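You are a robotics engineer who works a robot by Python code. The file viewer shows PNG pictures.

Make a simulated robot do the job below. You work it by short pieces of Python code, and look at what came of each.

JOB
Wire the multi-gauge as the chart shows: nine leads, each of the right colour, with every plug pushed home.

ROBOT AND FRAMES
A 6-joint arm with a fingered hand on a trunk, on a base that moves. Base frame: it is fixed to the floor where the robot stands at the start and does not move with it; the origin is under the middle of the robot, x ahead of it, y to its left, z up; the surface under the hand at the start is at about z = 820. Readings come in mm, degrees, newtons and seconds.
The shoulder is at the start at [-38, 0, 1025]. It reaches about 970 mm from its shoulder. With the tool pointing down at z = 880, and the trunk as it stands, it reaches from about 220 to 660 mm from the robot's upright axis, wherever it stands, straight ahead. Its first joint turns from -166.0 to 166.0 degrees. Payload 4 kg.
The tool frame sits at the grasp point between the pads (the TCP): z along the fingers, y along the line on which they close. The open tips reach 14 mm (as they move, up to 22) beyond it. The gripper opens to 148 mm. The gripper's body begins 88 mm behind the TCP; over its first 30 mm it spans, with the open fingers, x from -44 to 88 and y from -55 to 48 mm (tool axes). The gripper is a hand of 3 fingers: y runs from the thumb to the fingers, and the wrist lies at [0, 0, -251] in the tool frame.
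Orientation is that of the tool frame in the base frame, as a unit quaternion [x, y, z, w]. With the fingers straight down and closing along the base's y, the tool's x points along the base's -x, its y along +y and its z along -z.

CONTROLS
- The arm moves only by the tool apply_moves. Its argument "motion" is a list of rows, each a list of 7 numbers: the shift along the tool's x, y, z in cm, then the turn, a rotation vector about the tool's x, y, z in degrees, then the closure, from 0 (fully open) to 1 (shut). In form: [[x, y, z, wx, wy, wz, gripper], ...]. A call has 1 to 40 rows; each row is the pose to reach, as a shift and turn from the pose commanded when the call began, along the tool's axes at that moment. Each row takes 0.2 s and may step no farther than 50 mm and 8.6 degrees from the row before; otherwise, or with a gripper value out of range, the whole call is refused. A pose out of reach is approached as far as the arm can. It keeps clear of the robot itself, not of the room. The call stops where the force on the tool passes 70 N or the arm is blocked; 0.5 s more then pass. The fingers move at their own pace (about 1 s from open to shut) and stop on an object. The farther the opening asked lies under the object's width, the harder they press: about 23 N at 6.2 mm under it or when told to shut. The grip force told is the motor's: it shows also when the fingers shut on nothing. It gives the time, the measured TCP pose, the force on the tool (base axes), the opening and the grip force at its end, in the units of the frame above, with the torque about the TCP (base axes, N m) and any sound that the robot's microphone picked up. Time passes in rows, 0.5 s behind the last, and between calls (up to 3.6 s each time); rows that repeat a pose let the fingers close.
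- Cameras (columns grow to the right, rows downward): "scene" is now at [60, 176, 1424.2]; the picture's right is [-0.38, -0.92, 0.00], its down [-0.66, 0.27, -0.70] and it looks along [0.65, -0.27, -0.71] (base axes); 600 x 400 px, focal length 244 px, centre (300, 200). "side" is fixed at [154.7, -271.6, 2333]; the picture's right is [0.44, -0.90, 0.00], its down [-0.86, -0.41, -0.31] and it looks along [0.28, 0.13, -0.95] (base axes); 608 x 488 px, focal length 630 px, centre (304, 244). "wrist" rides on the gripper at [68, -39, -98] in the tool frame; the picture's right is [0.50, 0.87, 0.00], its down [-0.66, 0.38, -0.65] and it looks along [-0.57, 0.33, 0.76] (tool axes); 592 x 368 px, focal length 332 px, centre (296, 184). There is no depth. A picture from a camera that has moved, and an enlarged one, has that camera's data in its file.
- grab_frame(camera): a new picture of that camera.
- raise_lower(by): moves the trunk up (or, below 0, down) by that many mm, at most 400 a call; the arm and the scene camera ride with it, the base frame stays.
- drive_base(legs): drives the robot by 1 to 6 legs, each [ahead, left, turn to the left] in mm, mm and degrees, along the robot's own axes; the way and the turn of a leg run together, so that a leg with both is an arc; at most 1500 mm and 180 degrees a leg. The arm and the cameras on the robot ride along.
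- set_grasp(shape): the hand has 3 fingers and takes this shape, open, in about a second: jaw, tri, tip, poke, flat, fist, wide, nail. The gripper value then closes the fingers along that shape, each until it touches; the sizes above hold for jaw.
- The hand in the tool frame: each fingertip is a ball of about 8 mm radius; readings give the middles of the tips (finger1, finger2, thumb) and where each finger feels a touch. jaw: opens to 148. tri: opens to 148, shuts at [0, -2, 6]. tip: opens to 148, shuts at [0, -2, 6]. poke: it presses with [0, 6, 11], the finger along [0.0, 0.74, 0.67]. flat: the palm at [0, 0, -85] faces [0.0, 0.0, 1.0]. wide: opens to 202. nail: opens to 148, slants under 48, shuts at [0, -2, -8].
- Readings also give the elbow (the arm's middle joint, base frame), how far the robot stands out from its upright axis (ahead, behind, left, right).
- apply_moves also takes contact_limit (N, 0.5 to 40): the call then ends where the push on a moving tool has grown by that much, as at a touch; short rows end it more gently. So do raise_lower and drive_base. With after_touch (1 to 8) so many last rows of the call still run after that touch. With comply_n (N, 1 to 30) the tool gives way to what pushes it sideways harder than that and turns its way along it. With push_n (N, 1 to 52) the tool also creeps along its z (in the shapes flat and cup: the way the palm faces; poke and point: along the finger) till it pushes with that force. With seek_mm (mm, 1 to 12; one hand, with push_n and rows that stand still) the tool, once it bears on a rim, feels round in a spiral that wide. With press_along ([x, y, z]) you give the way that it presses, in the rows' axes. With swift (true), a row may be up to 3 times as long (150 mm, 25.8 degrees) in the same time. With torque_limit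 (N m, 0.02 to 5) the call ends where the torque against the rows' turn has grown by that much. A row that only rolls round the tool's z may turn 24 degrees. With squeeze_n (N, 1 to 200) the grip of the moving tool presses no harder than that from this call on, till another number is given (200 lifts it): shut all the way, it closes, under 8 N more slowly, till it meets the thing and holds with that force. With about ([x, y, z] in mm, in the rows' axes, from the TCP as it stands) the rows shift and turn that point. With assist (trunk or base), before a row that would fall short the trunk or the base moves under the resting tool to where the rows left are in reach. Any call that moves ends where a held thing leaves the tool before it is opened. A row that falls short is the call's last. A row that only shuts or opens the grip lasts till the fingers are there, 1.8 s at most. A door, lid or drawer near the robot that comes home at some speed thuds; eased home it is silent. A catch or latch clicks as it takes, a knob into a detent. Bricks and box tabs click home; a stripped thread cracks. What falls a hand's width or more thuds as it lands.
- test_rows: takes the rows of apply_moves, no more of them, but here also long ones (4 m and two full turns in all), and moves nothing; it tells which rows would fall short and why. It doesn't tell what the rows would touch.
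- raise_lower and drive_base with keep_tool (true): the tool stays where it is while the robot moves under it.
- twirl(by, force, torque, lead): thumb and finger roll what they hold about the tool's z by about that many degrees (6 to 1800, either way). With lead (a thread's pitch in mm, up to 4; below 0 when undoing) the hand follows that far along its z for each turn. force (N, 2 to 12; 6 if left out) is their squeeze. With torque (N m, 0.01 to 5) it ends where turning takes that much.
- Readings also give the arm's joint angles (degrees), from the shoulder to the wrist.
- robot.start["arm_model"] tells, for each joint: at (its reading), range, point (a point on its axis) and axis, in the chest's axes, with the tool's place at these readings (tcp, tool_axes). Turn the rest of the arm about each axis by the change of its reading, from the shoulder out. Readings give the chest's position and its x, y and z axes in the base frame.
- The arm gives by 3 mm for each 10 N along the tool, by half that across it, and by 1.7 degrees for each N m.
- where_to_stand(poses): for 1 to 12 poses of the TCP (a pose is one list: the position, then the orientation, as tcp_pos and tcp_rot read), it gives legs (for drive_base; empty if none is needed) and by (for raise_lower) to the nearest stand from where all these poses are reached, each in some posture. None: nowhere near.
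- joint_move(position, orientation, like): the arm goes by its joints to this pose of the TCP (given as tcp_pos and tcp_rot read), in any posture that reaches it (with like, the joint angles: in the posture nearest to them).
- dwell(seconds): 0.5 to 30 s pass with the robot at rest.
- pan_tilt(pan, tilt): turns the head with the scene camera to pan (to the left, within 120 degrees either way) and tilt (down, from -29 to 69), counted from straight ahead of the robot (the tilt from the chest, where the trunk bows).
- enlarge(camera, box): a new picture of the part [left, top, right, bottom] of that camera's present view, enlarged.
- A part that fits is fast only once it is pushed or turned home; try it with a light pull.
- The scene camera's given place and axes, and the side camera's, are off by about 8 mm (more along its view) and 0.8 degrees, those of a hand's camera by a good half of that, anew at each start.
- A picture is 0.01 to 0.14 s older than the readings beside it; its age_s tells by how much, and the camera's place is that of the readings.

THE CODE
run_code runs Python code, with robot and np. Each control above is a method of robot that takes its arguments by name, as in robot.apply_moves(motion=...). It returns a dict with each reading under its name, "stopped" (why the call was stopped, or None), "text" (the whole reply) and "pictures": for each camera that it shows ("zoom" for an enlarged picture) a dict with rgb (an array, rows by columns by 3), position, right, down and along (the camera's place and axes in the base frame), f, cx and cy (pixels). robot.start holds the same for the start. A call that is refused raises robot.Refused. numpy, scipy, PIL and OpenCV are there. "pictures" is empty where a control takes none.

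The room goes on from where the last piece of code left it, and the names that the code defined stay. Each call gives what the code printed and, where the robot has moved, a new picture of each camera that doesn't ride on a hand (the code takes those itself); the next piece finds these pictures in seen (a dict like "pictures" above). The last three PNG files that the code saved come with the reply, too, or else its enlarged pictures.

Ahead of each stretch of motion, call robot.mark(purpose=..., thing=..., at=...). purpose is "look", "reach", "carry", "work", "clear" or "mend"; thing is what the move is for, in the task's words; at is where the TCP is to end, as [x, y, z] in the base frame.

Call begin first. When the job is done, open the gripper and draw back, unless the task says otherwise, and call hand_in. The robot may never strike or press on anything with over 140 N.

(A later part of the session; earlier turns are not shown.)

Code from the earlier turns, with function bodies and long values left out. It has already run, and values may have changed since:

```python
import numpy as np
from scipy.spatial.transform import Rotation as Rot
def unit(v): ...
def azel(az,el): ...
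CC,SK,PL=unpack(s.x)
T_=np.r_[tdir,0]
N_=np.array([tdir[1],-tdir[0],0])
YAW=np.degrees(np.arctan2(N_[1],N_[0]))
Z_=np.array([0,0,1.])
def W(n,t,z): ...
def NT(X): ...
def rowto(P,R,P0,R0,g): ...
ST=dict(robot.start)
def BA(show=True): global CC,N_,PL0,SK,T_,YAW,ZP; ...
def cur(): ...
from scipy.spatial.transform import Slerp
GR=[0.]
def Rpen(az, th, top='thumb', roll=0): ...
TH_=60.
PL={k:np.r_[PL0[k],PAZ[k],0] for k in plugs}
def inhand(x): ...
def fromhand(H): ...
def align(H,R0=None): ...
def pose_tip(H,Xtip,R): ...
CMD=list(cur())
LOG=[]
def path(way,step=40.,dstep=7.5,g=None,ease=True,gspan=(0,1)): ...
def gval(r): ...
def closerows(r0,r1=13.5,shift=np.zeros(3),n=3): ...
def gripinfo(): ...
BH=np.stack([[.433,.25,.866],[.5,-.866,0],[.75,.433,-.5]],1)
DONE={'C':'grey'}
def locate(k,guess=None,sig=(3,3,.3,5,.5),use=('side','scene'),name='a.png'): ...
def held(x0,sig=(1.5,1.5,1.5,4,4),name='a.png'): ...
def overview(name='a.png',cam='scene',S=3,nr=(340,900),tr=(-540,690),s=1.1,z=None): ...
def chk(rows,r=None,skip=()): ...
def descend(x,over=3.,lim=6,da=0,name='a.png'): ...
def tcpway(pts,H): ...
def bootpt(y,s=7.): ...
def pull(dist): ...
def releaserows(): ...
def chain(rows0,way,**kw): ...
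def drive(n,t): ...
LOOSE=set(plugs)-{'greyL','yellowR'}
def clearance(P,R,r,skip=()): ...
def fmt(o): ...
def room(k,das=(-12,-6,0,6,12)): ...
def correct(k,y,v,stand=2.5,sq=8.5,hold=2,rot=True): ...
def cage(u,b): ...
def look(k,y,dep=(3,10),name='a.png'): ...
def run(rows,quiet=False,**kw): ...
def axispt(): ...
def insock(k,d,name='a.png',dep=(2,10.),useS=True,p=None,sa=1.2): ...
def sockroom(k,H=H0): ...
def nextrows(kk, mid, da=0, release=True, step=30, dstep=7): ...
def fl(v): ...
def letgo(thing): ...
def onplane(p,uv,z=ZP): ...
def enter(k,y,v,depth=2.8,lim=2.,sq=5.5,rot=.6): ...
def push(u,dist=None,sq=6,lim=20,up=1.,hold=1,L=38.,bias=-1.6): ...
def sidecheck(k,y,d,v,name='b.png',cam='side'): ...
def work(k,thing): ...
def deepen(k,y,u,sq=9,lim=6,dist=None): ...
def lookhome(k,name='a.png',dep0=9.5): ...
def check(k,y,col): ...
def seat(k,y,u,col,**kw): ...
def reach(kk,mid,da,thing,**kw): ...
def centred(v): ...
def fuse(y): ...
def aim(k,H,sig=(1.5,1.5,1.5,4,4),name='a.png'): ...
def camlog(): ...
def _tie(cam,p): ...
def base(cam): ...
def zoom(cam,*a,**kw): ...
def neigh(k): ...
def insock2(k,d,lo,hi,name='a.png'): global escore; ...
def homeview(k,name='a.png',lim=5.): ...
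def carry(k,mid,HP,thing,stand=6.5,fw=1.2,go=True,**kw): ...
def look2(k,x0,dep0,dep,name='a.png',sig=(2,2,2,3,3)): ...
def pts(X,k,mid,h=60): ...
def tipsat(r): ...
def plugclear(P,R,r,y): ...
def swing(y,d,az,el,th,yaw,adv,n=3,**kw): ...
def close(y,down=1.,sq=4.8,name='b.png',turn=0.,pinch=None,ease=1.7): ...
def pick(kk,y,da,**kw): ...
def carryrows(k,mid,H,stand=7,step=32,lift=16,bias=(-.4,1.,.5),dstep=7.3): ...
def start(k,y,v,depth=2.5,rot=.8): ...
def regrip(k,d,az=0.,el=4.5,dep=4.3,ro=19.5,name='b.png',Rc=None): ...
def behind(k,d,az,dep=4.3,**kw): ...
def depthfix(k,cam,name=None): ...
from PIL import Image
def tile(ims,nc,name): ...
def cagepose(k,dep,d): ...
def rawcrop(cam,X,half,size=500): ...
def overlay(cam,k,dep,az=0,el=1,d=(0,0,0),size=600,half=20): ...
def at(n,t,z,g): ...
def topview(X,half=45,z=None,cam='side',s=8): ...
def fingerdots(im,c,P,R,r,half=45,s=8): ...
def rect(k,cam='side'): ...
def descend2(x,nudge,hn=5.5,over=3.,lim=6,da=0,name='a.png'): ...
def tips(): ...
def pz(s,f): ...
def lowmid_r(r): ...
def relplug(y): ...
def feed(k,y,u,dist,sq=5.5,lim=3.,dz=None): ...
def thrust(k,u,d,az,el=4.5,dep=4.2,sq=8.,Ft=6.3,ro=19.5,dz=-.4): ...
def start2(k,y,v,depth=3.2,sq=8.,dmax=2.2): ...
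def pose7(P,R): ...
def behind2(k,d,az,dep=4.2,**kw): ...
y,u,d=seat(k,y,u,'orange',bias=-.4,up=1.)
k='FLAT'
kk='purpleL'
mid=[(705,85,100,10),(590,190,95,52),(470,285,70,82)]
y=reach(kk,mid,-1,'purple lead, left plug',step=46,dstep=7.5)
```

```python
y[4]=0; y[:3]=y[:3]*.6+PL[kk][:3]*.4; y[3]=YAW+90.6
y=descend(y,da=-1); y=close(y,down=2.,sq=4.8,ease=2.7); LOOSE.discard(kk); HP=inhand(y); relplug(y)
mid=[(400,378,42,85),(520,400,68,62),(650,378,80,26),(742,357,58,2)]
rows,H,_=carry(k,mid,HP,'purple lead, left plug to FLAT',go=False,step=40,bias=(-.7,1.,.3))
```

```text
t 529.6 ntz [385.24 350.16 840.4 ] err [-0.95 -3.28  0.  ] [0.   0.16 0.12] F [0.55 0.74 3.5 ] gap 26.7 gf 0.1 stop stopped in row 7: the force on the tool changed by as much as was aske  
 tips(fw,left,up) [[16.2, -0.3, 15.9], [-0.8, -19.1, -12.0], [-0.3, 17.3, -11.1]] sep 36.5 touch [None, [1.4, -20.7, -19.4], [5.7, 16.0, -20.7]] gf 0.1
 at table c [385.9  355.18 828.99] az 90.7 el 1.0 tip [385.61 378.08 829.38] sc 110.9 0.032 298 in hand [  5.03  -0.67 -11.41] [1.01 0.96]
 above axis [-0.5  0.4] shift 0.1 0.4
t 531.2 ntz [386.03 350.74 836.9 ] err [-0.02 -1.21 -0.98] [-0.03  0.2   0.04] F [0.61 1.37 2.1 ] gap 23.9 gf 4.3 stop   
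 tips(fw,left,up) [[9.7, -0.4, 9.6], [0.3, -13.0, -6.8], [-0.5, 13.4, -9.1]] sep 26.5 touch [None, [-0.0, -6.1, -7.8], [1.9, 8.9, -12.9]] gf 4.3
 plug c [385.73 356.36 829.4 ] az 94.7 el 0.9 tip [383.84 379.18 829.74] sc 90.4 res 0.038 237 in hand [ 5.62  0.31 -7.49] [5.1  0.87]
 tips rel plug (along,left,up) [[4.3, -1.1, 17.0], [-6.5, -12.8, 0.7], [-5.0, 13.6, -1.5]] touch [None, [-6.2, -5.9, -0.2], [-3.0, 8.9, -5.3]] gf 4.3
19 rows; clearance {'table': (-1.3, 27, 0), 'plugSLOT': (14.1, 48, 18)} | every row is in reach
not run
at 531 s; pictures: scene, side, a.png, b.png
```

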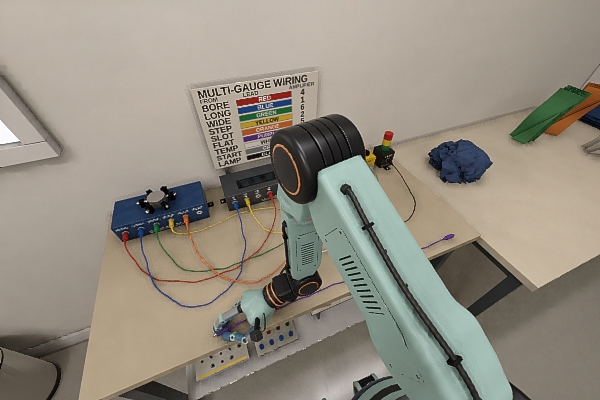

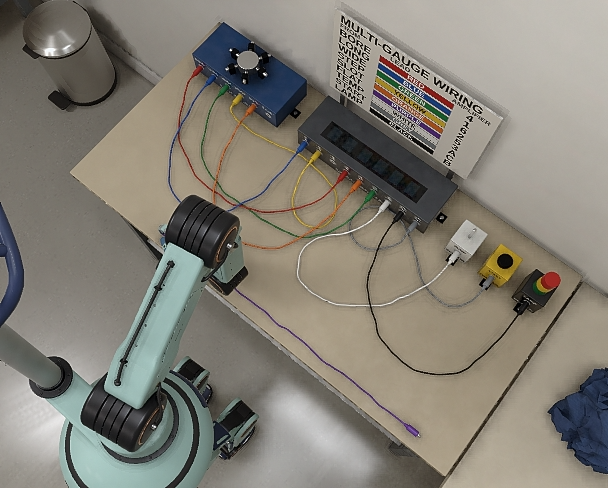

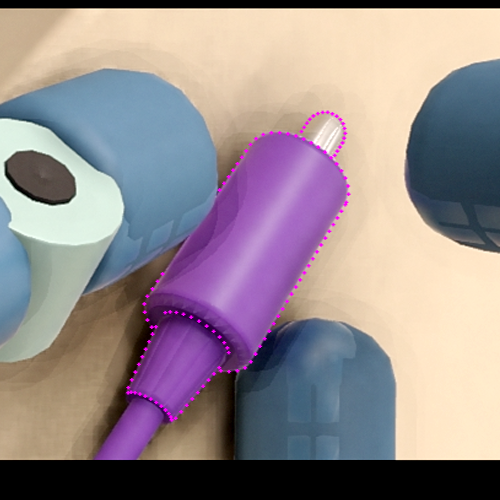

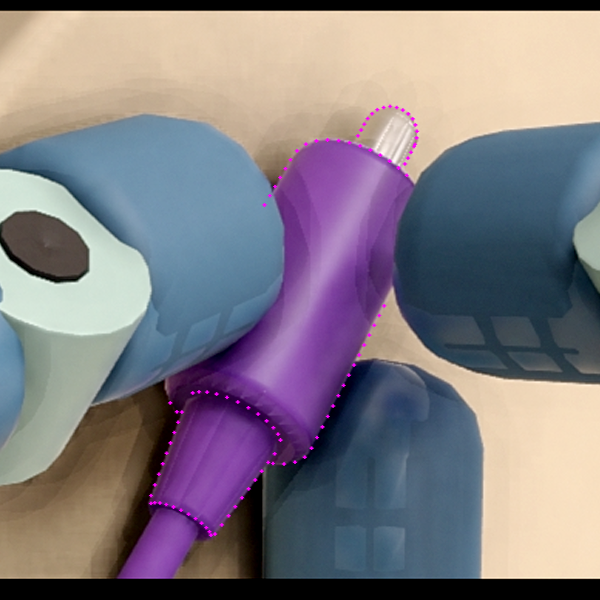

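```python
y,d,v=carry(k,mid,HP,'purple lead, left plug to FLAT',step=40,bias=(-.7,1.,.3)); relplug(y)
```

```text
19 rows; clearance {'table': (-1.3, 27, 0), 'plugSLOT': (14.1, 48, 18)} | every row is in reach
t 535.4 ntz [754.52 357.43 869.6 ] err [-1.03 -1.64 -3.  ] [0.05 0.28 0.39] F [0.12 0.85 0.2 ] gap 17.2 gf 3.3 stop   
 tips(fw,left,up) [[9.0, 0.2, 7.9], [1.1, -12.0, -8.7], [-0.0, 12.5, -8.6]] sep 24.5 touch [None, [0.7, -6.6, -11.5], [0.6, 7.3, -10.8]] gf 3.3
 plug c [761.2  357.26 858.76] az -0.7 el 2.5 tip [784.07 356.98 859.76] sc 84.2 res 0.06 219 in hand [  7.29   0.33 -10.43] [3.48 5.85]
 panel shift [-0.55  0.63 -0.66] sd [0.3  0.24 0.33] {'FLAT': [(85, 90, 0.04), (90, 90, -0.02)]}
 fingers say [-0.5  0.1] shift along sight 0.3
 to go [7.12 0.86 1.72]
 side: sock 0.92 plug 87.0 222 v [7.05 1.33 2.09] joint [6.86 1.13 2.06] misfit [0.16 0.15 0.12]
 tips rel plug (along,left,up) [[3.4, -0.1, 18.3], [-6.8, -11.8, 2.6], [-6.4, 12.8, 2.7]] touch [None, [-7.1, -6.4, -0.2], [-6.4, 7.5, 0.5]] gf 3.3
at 536 s; pictures: scene, side, a.png, b.png
```

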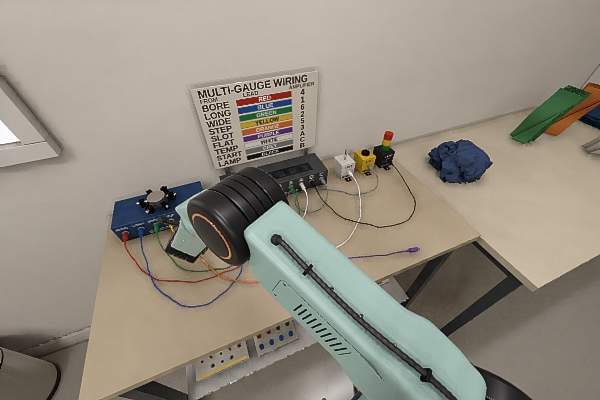

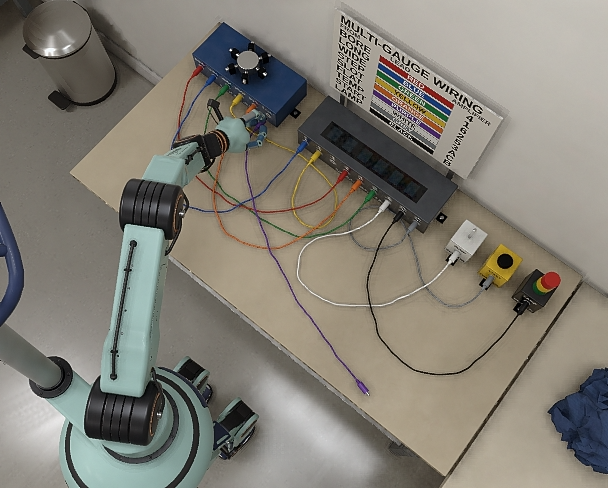

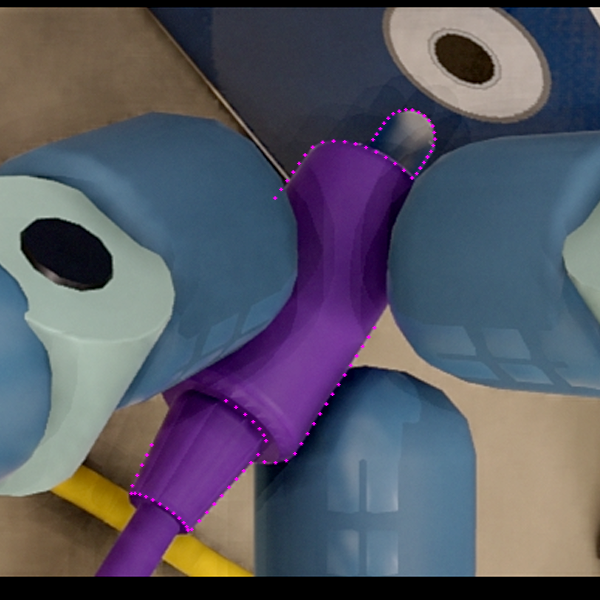

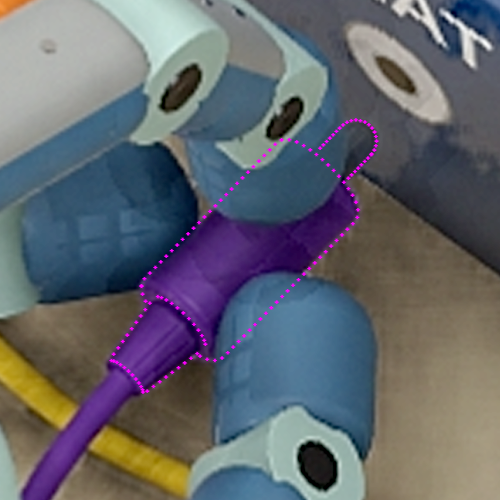

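```python
P,R=CMD; Hh=inhand(y); a=azel(*y[3:])
Rt=Rpen(YAW-3.5,TH_-1.,'f1'); e=cur()[0]-P
Pt=W(716,SK[k]@T_-1,ZP)-Rt@Hh[0]; print(NT(Pt))
rows=path([(P+W(-14,0,-4),R),(Pt+W(6,0,12),Rt),(Pt+W(0,0,3.5),Rt)],step=12,dstep=3)+[rowto(Pt+Z_*s,Rt,P,R,1.) for s in(1,-1.5,-4)]
chk(rows,r=15)
robot.mark(purpose='mend',thing='purple lead, left plug: fresh grip',at=fl(Pt))
r=run(rows,contact_limit=3.5); gripinfo()
y=held(fromhand(Hh),(2,2,2,4,4),'a.png'); relplug(y)
Image.fromarray(rawcrop('side',y[:3],50,600)).save('b.png')
```

```text
[708.75 356.3  839.41]
10 rows; clearance {'plugSLOT': (14.2, 46, 0), 'table': (-5.5, 27, 9)} | every row is in reach
t 539.2 ntz [707.67 356.01 839.  ] err [-1.08 -0.29  0.  ] [-0.12  0.26  0.21] F [ 0.36 -0.23  1.4 ] gap 16.9 gf 3.0 stop stopped in row 10: the force on the tool changed by as much as was ask  
 tips(fw,left,up) [[9.8, 0.4, 9.0], [1.0, -11.8, -6.9], [1.5, 12.8, -9.5]] sep 24.6 touch [None, [1.3, -6.8, -10.4], [0.9, 6.7, -10.3]] gf 3.0
 plug c [714.55 355.27 829.32] az -2.8 el 0.9 tip [737.42 354.16 829.68] sc 85.4 res 0.043 216 in hand [ 7.12 -0.32 -9.53] [0.5  2.15]
 tips rel plug (along,left,up) [[3.4, 0.7, 18.4], [-6.2, -11.5, 2.9], [-5.5, 13.1, 0.2]] touch [None, [-5.9, -6.4, -0.6], [-6.2, 7.0, -0.5]] gf 3.0
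at 539 s; pictures: scene, side, a.png, b.png
```

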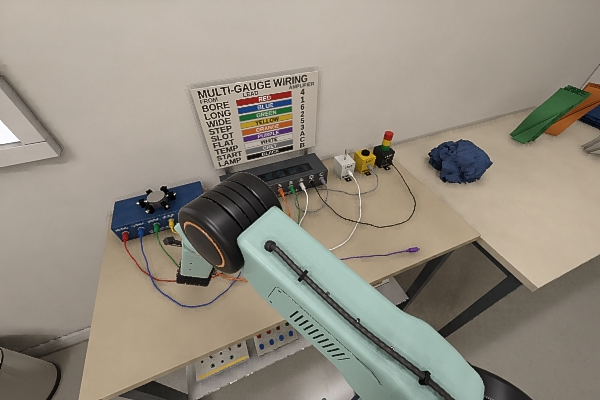

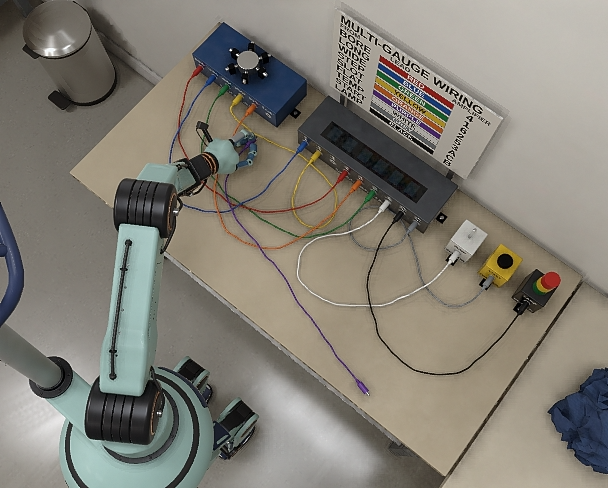

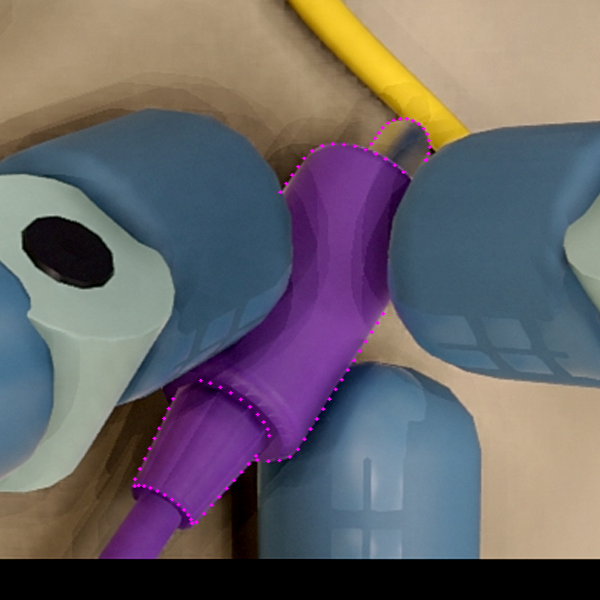

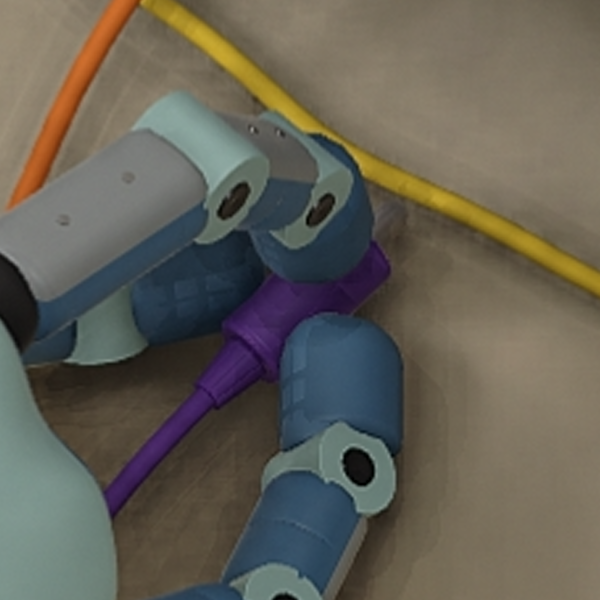

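```python
rows=[[0,0,0,0,0,0,gval(18.)]]+closerows(18.,shift=N_*.8-Z_*2.4,n=2); last=np.array(rows[-1])
for f in(.55,1): q=last.copy(); q[:3]+=CMD[1].T@Z_*2.7*f/10; rows.append(fl(q))
r=run(rows,squeeze_n=4.8); gripinfo()
y=held(y.copy(),sig=(1.5,1.5,1.5,6,3),name='a.png'); relplug(y); HP=inhand(y)
```

```text
t 540.9 ntz [706.6  355.76 837.  ] err [-1.8  -0.61 -0.37] [ 0.08 -0.1   0.09] F [1.25 0.8  3.2 ] gap 16.4 gf 5.0 stop   
 tips(fw,left,up) [[7.2, -1.3, 6.6], [1.8, -14.8, -6.9], [0.3, 10.6, -9.0]] sep 25.4 touch [None, [1.5, -7.4, -7.0], [3.5, 7.1, -12.1]] gf 5.0
 plug c [713.84 354.27 829.37] az 0.1 el 0.9 tip [736.74 354.3  829.74] sc 77.4 res 0.037 198 in hand [ 7.44 -1.08 -7.51] [3.48 1.82]
 tips rel plug (along,left,up) [[0.2, -0.3, 14.1], [-6.4, -13.4, 0.8], [-6.4, 12.1, -1.3]] touch [None, [-6.3, -6.0, 0.7], [-3.6, 8.4, -4.5]] gf 5.0
at 541 s; pictures: scene, side, a.png
```

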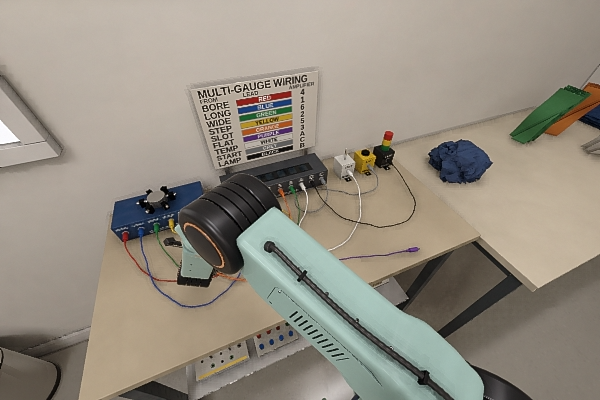

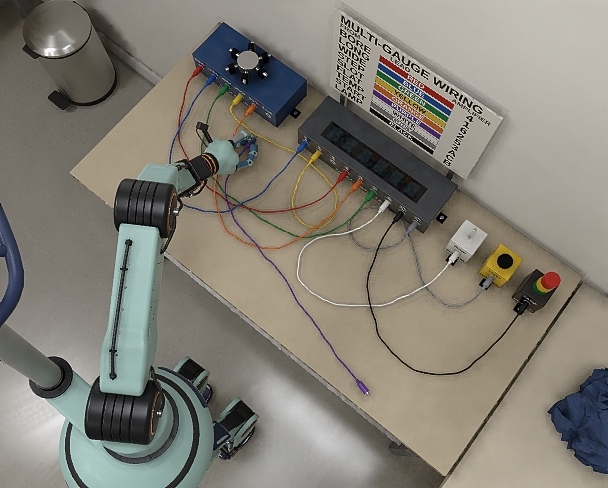

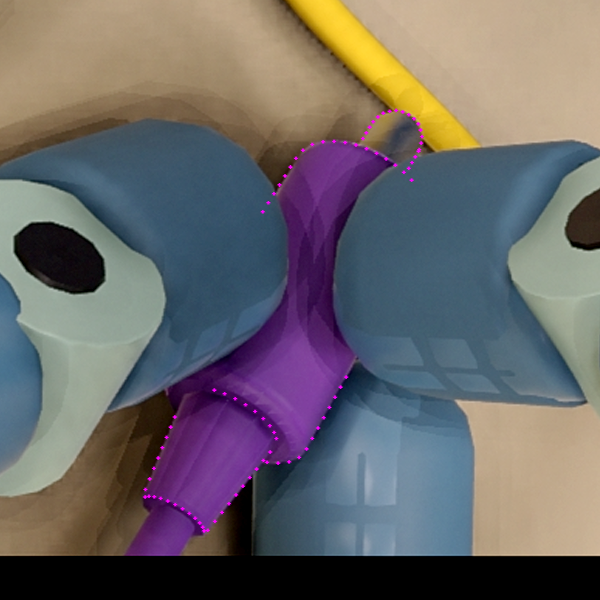

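```python
h=HP[0]@BH; H=(BH@np.array([h[0]+.8,h[1],-8.8]),unit(BH@np.array([1,np.radians(3.3),np.radians(3.)])))
P,R=CMD; Rf=align(H); Pf,_=pose_tip(H,SK[k]-N_*5.5+W(.4,1.6,1.),Rf)
rows=path([(P+W(0,0,5),R),(P+W(8,1,20),Slerp([0,1],Rot.from_matrix([R,Rf]))(.6).as_matrix()),(Pf+W(-14,0,-1),Rf),(Pf,Rf)],step=15,dstep=3); chk(rows,r=15)
robot.mark(purpose='carry',thing='purple lead, left plug to FLAT',at=fl(Pf))
r=run(rows); gripinfo(); y,d,v=aim(k,H,sig=(2,1.5,1.5,4,5)); relplug(y); sidecheck(k,y,d,v)
```

```text
7 rows; clearance {'table': (1.2, 27, 0), 'plugSLOT': (11.6, 47, 6), 'jig': (12.8, 0, 6)} | every row is in reach
t 542.5 ntz [755.42 358.87 869.3 ] err [-0.75 -1.32 -2.87] [ 0.17 -0.12 -0.11] F [-0.43 -0.82  0.7 ] gap 16.4 gf 3.7 stop   
 tips(fw,left,up) [[8.3, 0.2, 8.3], [1.3, -13.5, -7.1], [1.1, 12.4, -8.5]] sep 25.8 touch [None, [1.1, -7.4, -8.1], [0.9, 6.0, -10.0]] gf 3.7
 plug c [762.83 357.98 860.52] az 0.7 el 1.3 tip [785.72 358.26 861.03] sc 88.5 res 0.034 224 in hand [ 7.88 -0.46 -8.39] [4.1  4.14]
 panel shift [ 0.75  0.53 -0.69] sd [0.31 0.24 0.33] {'FLAT': [(84, 90, 0.04), (90, 90, -0.02)]}
 fingers say [-0.6 -0.7] shift along sight 0.7
 to go [ 6.56 -0.31  0.71]
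 tips rel plug (along,left,up) [[1.4, 0.9, 17.1], [-7.7, -12.1, 2.2], [-6.1, 13.6, 0.9]] touch [None, [-7.5, -6.1, 1.3], [-6.9, 7.3, -0.6]] gf 3.7
 side: sock 0.93 plug 93.3 222 v [ 6.72 -0.36  0.75] joint [ 6.66 -0.36  0.65] misfit [0.09 0.02 0.04]
at 543 s; pictures: scene, side, a.png, b.png
```

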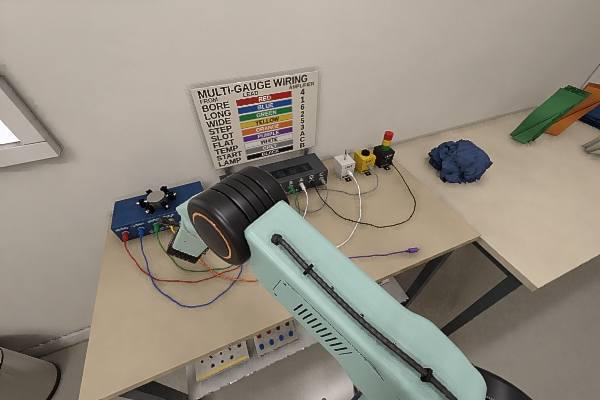

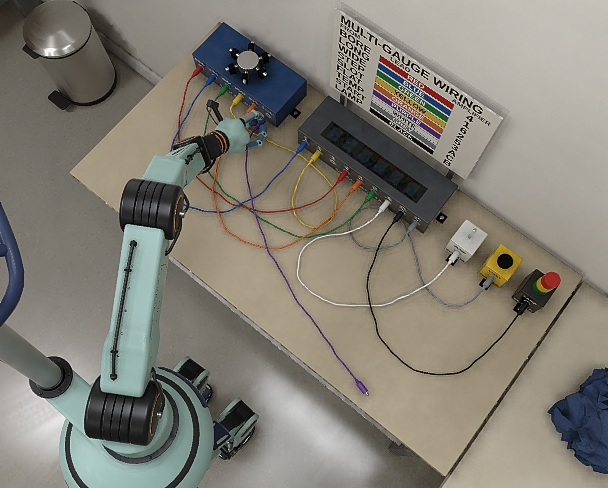

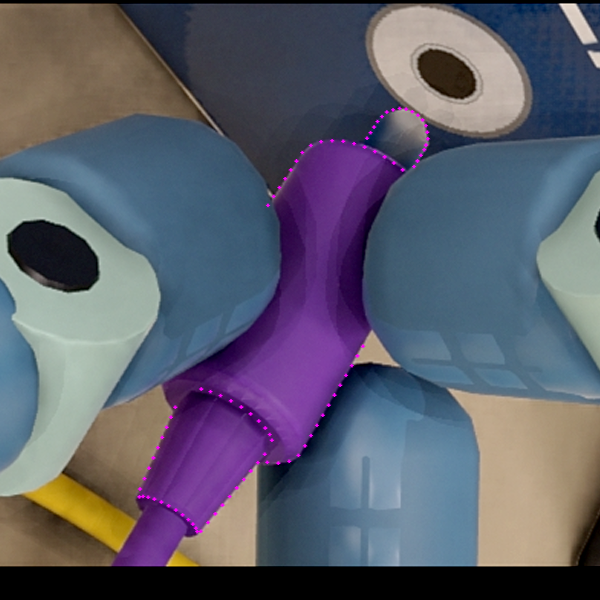

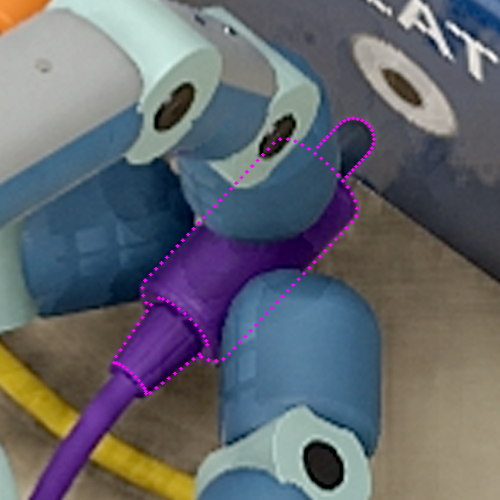

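```python
work(k,'purple plug into FLAT')
y,u,d,v=start2(k,y,np.array([6.6,-.35,.65]))
```

```text
t 544.4 ntz [764.35 359.77 871.7 ] err [-0.   -0.07 -1.12] [ 0.21 -0.08  0.04] F [-0.27 -0.16  0.3 ] gap 16.4 gf 3.4 stop stopped in row 6: the force on the tool changed by as much as was aske  
 tips(fw,left,up) [[8.3, 0.2, 8.3], [1.9, -12.0, -7.1], [1.1, 12.4, -8.5]] sep 24.4 touch [None, [0.9, -6.4, -8.1], [0.9, 6.7, -10.0]] gf 3.4
 plug c [771.02 358.92 861.99] az 0.0 el 1.1 tip [793.92 358.93 862.44] sc 85.5 res 0.033 221 in hand [ 7.2  -0.49 -9.36] [3.28 4.04]
 panel shift [0.51 1.79 0.33] sd [0.67 0.53 0.75] {'FLAT': [(13, 20, -0.0), (20, 47, 0.04)]}
 to go [-1.55 -0.08 -0.15]
 in socket FLAT: depth 1.7 az 0.3 el 1.6 (touch [-2.3 -0.7]) off [0.02 0.09] score 69/100 in hand [ 7.33 -0.64 -9.54]
 depth 1.7 miss 0.03 sight 0.2
 tips rel plug (along,left,up) [[2.4, 0.5, 17.5], [-5.8, -11.2, 2.6], [-5.3, 13.2, 1.3]] touch [None, [-6.6, -5.5, 1.7], [-5.9, 7.6, -0.2]] gf 3.4
 plug below tips by 2.0
t 546.8 ntz [767.59 360.41 870.4 ] err [-0.    0.56 -1.78] [0.23 0.11 0.15] F [-2.38 -0.34  0.6 ] gap 14.2 gf 7.7 stop stopped in row 6: the force on the tool changed by as much as was aske  
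 tips(fw,left,up) [[3.6, -0.0, 4.6], [1.5, -11.6, -4.6], [1.2, 11.0, -8.7]] sep 22.6 touch [[6.9, 0.7, -2.1], [2.4, -7.3, -6.1], [1.3, 5.7, -7.8]] gf 7.7
 panel shift [-0.73  0.31 -0.84] sd [0.79 0.64 0.99] {'FLAT': [(0, 0, None), (9, 22, -0.03)]}
 in socket FLAT: depth 5.0 az -1.4 el -0.2 (touch [-5.6 -5.8]) off [ 0.39 -0.03] score 45/96 in hand [ 6.22 -1.93 -8.9 ]
 boot in hand [-14.24  -2.57  -9.93]
at 547 s; pictures: scene, side, b.png, a.png
```

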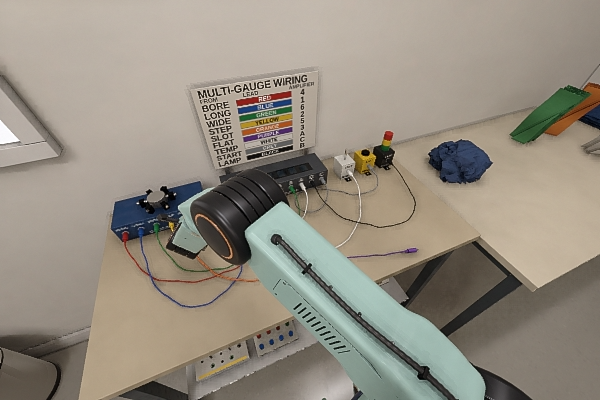

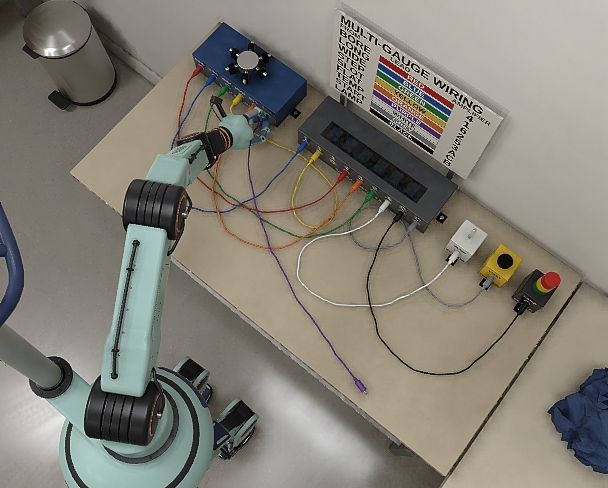

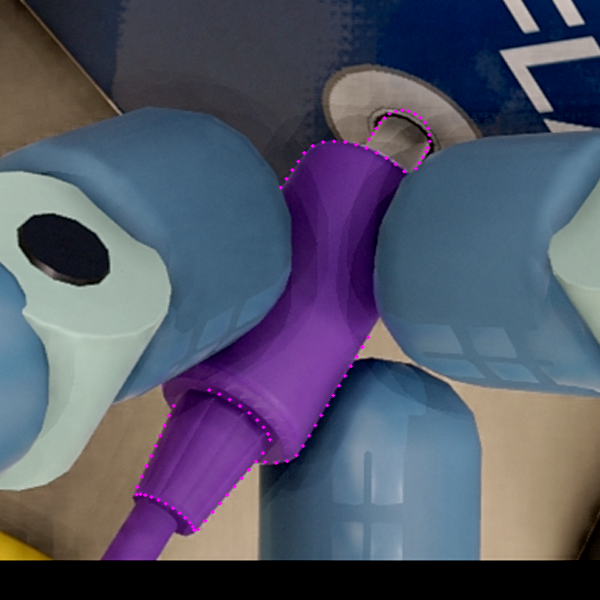

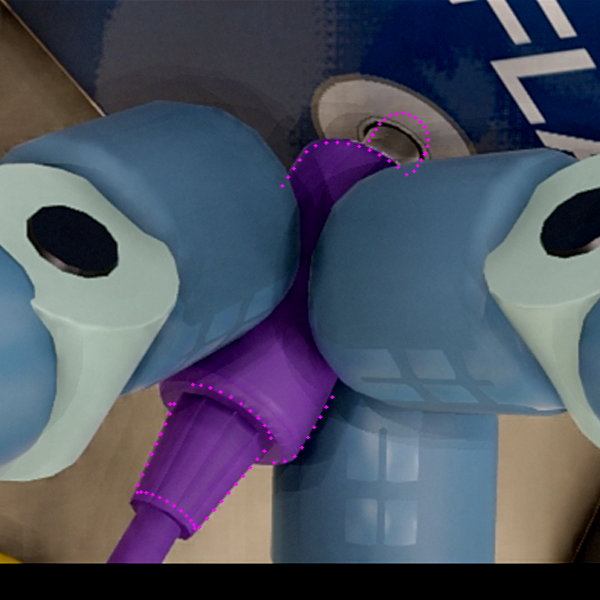

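```python
y,u,d=behind2(k,np.array([.4,1.3,0.]),3.,dep=4.1,ro=19.5)
```

```text
regrip shift [-16.13  -3.4   -5.13] gap 24.7
t 548.3 ntz [750.52 355.19 864.9 ] err [ 0.4  -1.26 -2.15] [0.03 0.39 0.06] F [ 0.4  -0.42 -0.6 ] gap 19.6 gf 0.0 stop   
 plug c [772.48 357.58 861.54] az -0.1 el -0.9 tip [795.38 357.53 861.17] sc 90.3 res 0.039 248 in hand [21.99  2.37 -3.22] [-0.19 -0.53]
 panel shift [-0.08  0.76 -0.55] sd [0.49 0.28 0.4 ] {'FLAT': [(9, 11, 0.01), (61, 61, 0.01)]}
 in socket FLAT: depth 4.1 az 2.2 el 2.5 (touch [0. 2.]) off [-0.18 -0.03] score 88/141 in hand [22.49  1.69 -4.2 ]
 boot in hand [ 2.03  0.9  -5.23]
t 549.8 ntz [750.19 360.24 867.2 ] err [-0.26  0.65 -1.91] [-0.01  0.34 -0.09] F [-1.59 -0.67 -0.1 ] gap 5.2 gf 4.1 stop   
 tips(fw,left,up) [[9.0, -1.3, 4.9], [2.6, -10.3, -7.5], [2.2, 8.5, -7.5]] sep 18.8 touch [[9.2, -0.4, -1.7], [3.5, -4.5, -8.2], [2.7, 3.1, -7.6]] gf 4.1
 plug c [773.67 359.13 860.32] az -3.1 el -2.9 tip [796.51 357.91 859.17] sc 54.9 res 0.053 155 in hand [23.53 -1.07 -6.74] [-2.97 -2.53]
 panel shift [ 0.16  2.16 -1.04] sd [0.49 0.3  0.4 ] {'FLAT': [(14, 17, 0.07), (61, 61, 0.01)]}
 in socket FLAT: depth 4.0 az 0.7 el 3.2 (touch [-0.5  2.4]) off [-0.1 -0. ] score 50/80 in hand [23.   -1.31 -7.21]
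 boot in hand [ 2.54 -1.59 -8.47]
at 550 s; pictures: scene, side, b.png, a.png
```

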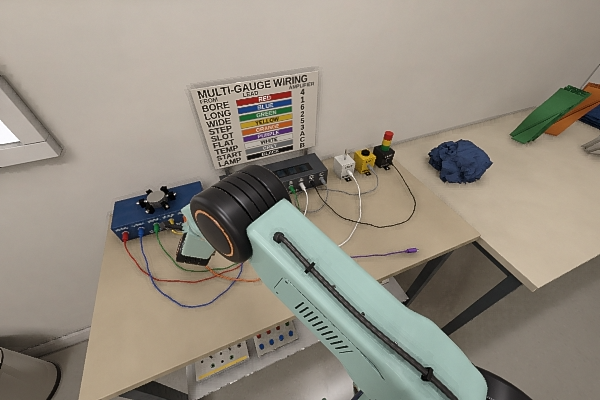

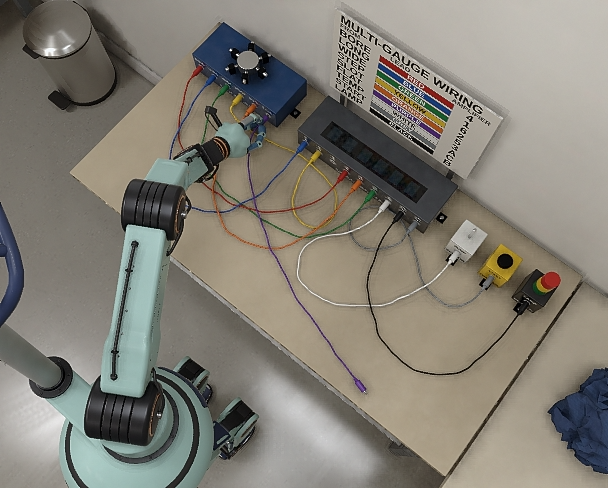

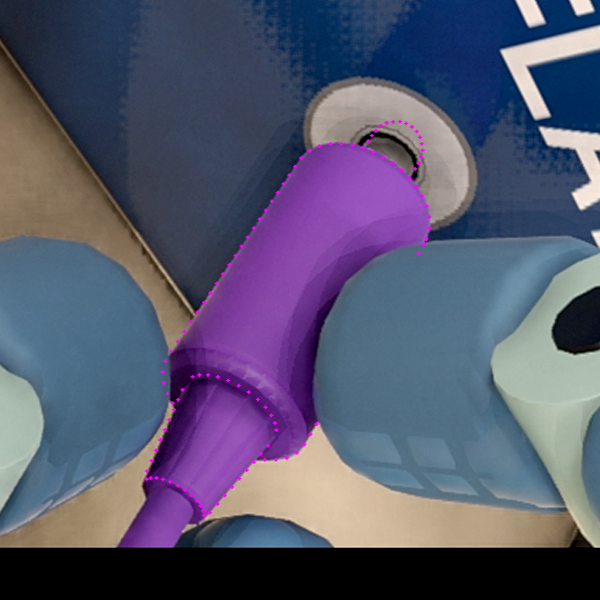

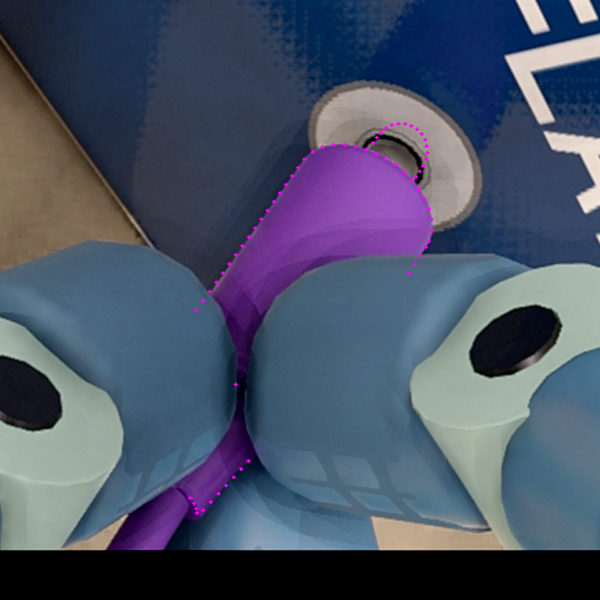

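```python
u=np.array([4.0,0.,2.8,0,0])
y,u,d=seat(k,y,u,'purple',bias=-1.3,up=1.); gripinfo()
m=overview('c.png','side',S=3)
```

```text
t 551.8 ntz [758.75 357.78 870.8 ] err [-5.06 -0.52 -0.5 ] [-0.06  0.68  0.25] F [-14.48  -1.24  -0.1 ] gap 5.5 gf 4.7 stop   snap
 tips(fw,left,up) [[6.8, -0.2, 3.3], [2.2, -9.7, -9.1], [2.2, 8.5, -7.5]] sep 18.2 touch [[7.7, 1.0, -2.9], [4.9, -4.7, -8.9], [5.5, 4.3, -7.9]] gf 4.7
 dist 13.4 heard snap
 plug c [780.68 356.07 860.9 ] az -0.3 el 0.4 tip [803.58 355.93 861.05] sc 45.9 res 0.028 139 in hand [22.04 -1.8  -9.64] [-0.6   1.06]
 panel shift [ 0.55 -0.04  0.38] sd [0.6  0.38 0.54] {'FLAT': [(0, 0, None), (42, 43, 0.01)]}
 in socket FLAT: depth 9.9 az 0.7 el 1.6 (touch [-1.1 -0. ]) off [-0.12  0.01] score 45/73 in hand [20.74 -1.12 -8.58]
t 553.2 ntz [754.69 357.58 868.  ] err [ 1.6  -0.72 -2.1 ] [-0.12 -0.07  0.14] F [1.75 1.32 2.1 ] gap 3.9 gf 6.1 stop   
 pull mean F [1.77 0.87 1.54]
 plug c [778.16 357.56 861.44] az -2.0 el -3.6 tip [801.   356.75 860.  ] sc 51.2 res 0.05 148 in hand [23.46 -0.06 -6.59] [-2.16 -3.69]
 panel shift [-0.1   0.57 -0.68] sd [0.56 0.35 0.48] {'FLAT': [(0, 0, None), (47, 48, -0.02)]}
 in socket FLAT: depth 8.9 az 0.1 el -0.9 (touch [1.9 0.1]) off [-0.06  0.02] score 47/76 in hand [23.04 -0.07 -6.52]
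{'C': 'grey', '2': 'yellow', 'STEP': 'yellow', 'WIDE': 'green', 'BORE': 'red', '4': 'red', '6': 'green', 'START': 'grey', 'TEMP': 'white', 'A': 'white', 'LAMP': 'black', 'B': 'black', 'LONG': 'blue', '1': 'blue', 'SLOT': 'orange', '5': 'orange', 'FLAT': 'purple'}
 tips(fw,left,up) [[6.9, 0.7, 3.8], [3.3, -9.1, -6.1], [2.2, 8.5, -7.5]] sep 17.7 touch [None, [4.6, -4.5, -6.3], [3.2, 2.4, -7.3]] gf 6.1
at 553 s; pictures: scene, side, a.png, b.png, c.png
```

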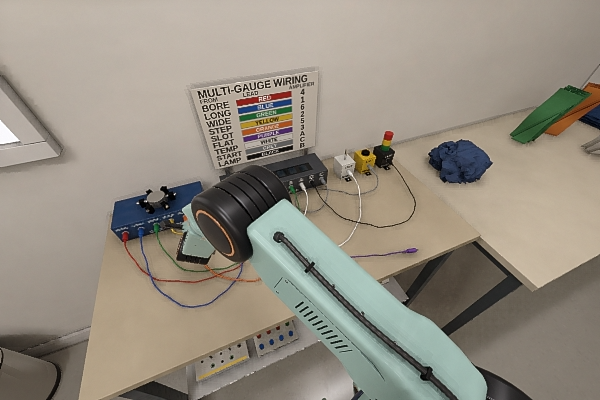

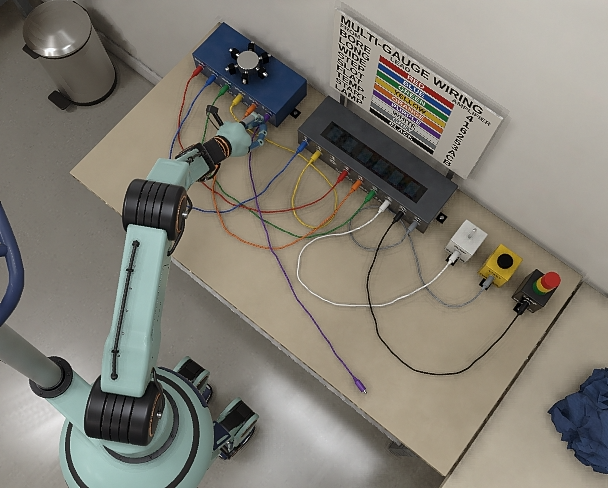

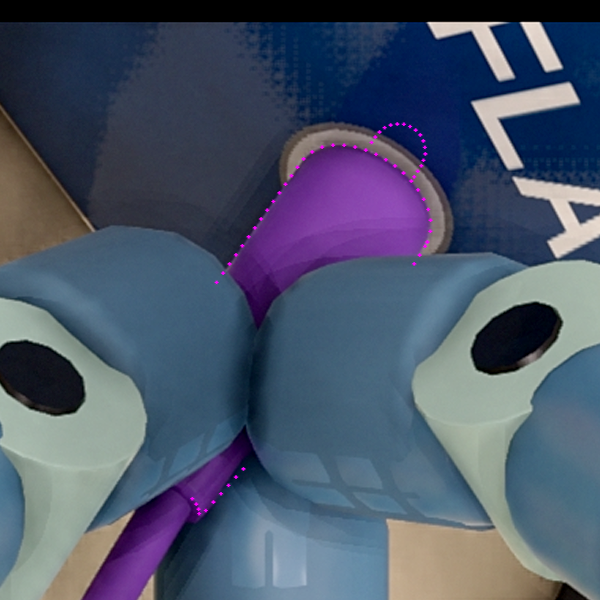

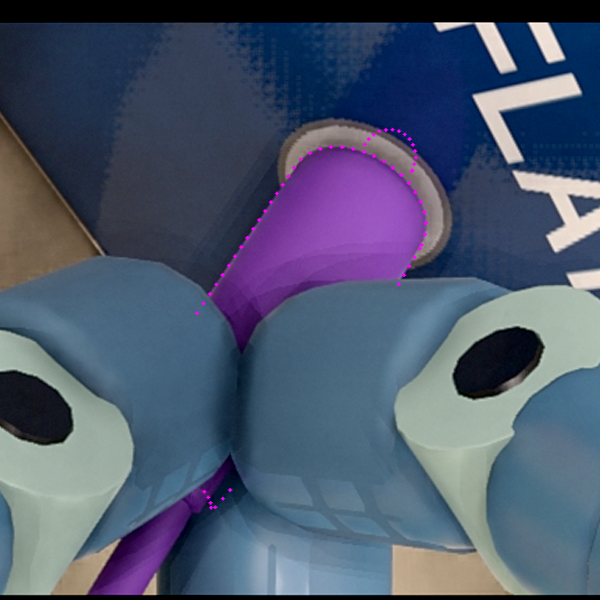

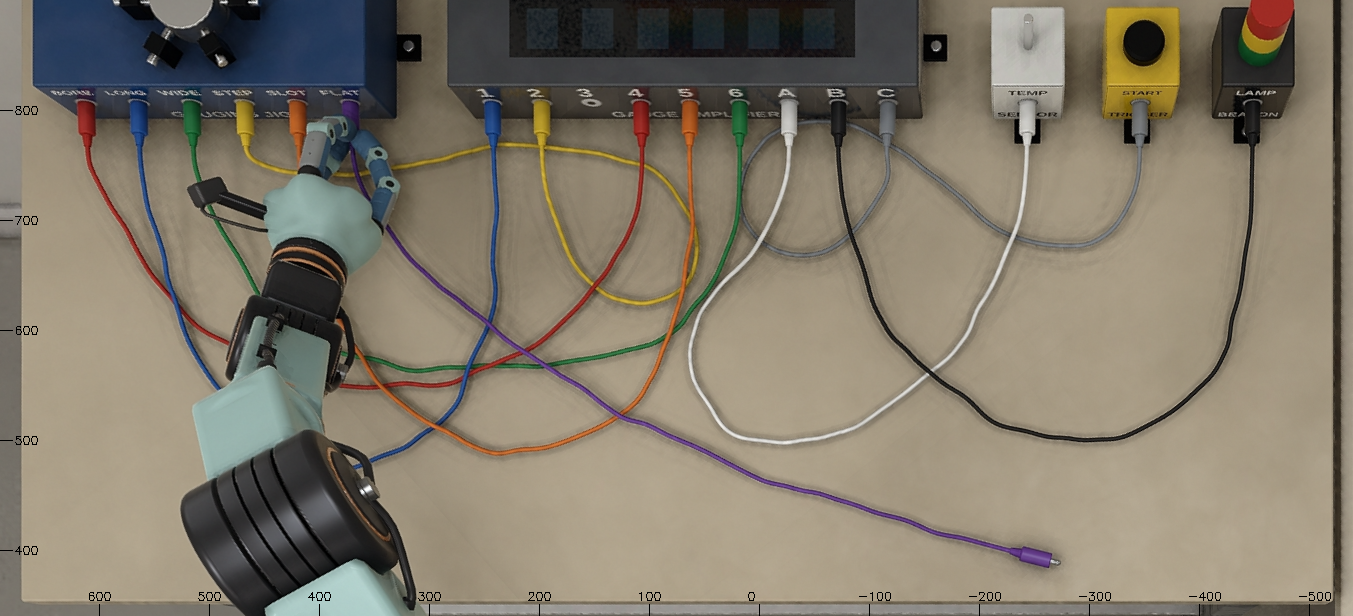

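```python
import inspect
k='3'; kk='purpleR'
x=locate(kk,np.r_[W(393,-252,ZP),YAW-104,0],use=('side',))
overview()
```

```text
side purpleR c [ 393.32 -251.43  828.67] az -104.3 el 0.1 tip [ 387.68 -273.62  828.7 ] 0.65
at 553 s; pictures: a.png
```

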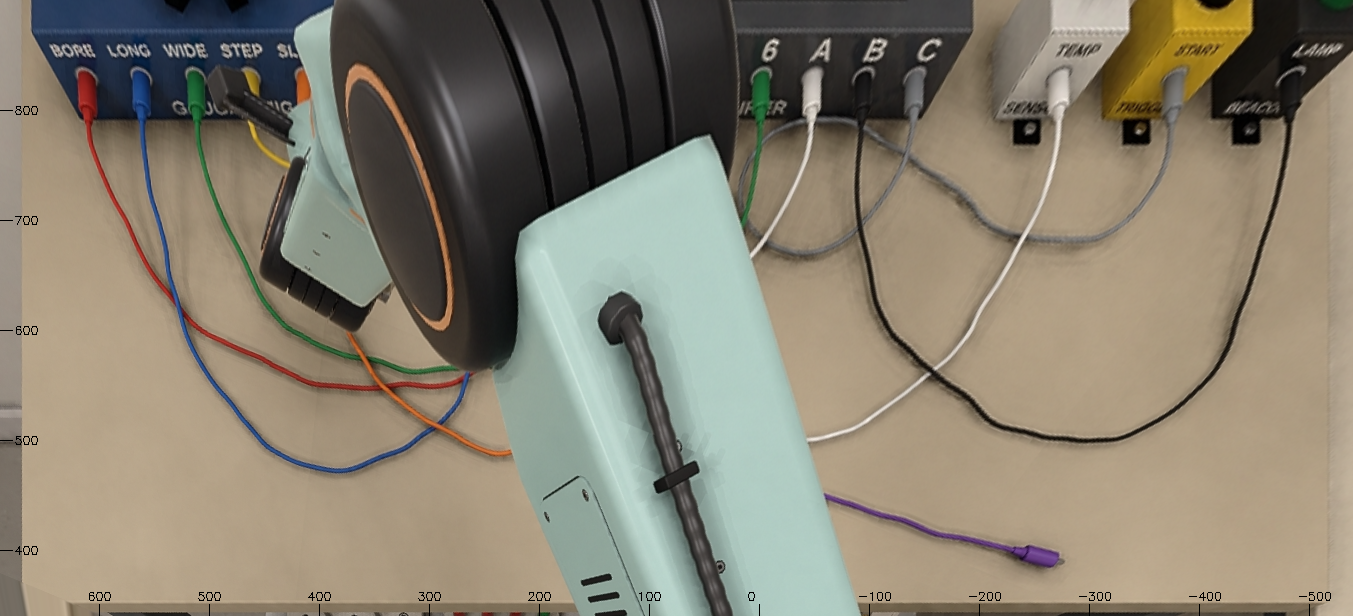

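```python
mid=[(700,320,100,-8),(610,170,95,-45),(490,-60,85,-85)]
rows=nextrows(kk,mid,-3.5,release=True,step=46,dstep=7.7); print(len(rows)); chk(rows)
print(robot.test_rows(motion=rows)['text'])
overview(cam='side',S=2)
```

```text
23
23 rows; clearance {'plugFLAT': (-0.7, 21, 0), 'table': (14.7, 21, 22), 'jig': (14.2, 0, 1), 'plugSLOT': (13.6, 45, 1)} | every row is in reach
every row is in reach
fingertips at the last pose, as now bent (base frame): [[340.0, -319.0, 861.0], [333.0, -311.0, 851.0], [349.0, -319.0, 850.0]]
at 553 s; pictures: scene, side, a.png
```

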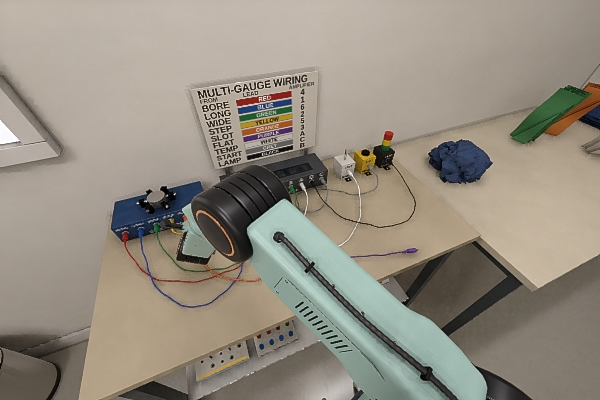

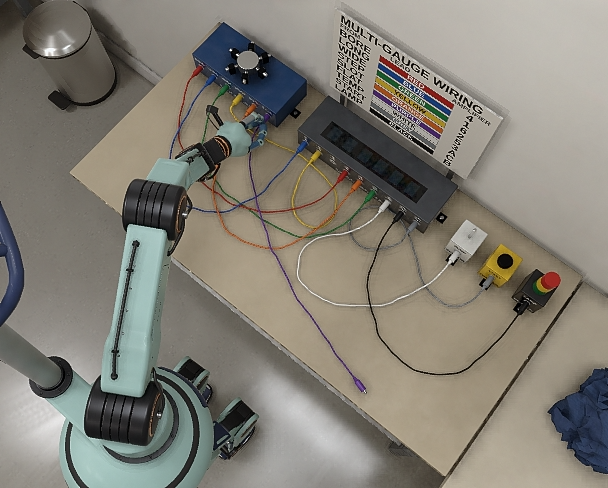

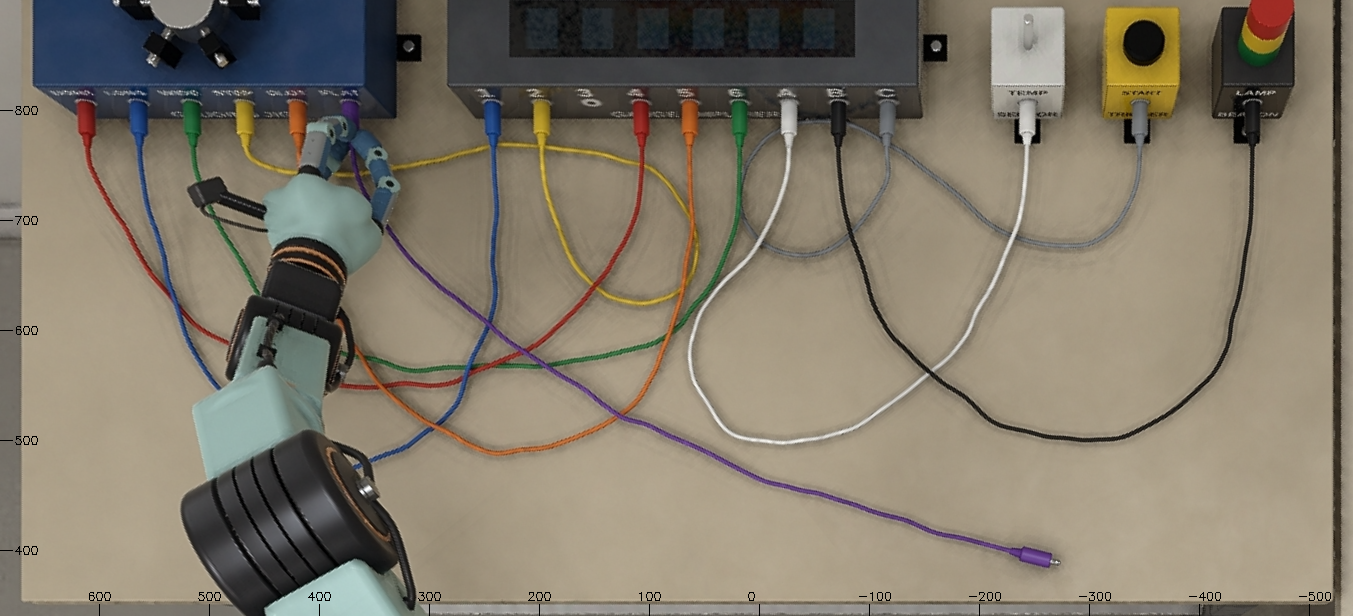

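```python
letgo('purple plug at FLAT')
y=reach(kk,mid,-3.5,'free purple plug',step=46,dstep=7.7)
print(ST.get('joints'), NT(cur()[0]))
```

```text
t 554.5 ntz [746.87 358.15 894.4 ] err [ 1.78 -0.14 -1.7 ] [-0.16  0.02  0.12] F [0.2  0.04 0.  ] gap 27.0 gf 0.0 stop   
19 rows; clearance {'table': (14.7, 21, 18)} | every row is in reach
t 558.7 ntz [ 404.94 -230.23  857.8 ] err [ 4.09 -3.08 -0.26] [0.1  0.08 0.25] F [ 0.37  0.19 -0.1 ] gap 26.9 gf 0.1 stop   
 table purpleR c [ 393.25 -251.93  828.56] az -103.1 el 1.4 tip [ 388.04 -274.22  829.12] moved [-0.08 -0.5  -0.12] 1.1 sc 112.8 res 0.046 268
None [ 404.94 -230.23  857.8 ]
at 559 s; pictures: scene, side, a.png
```

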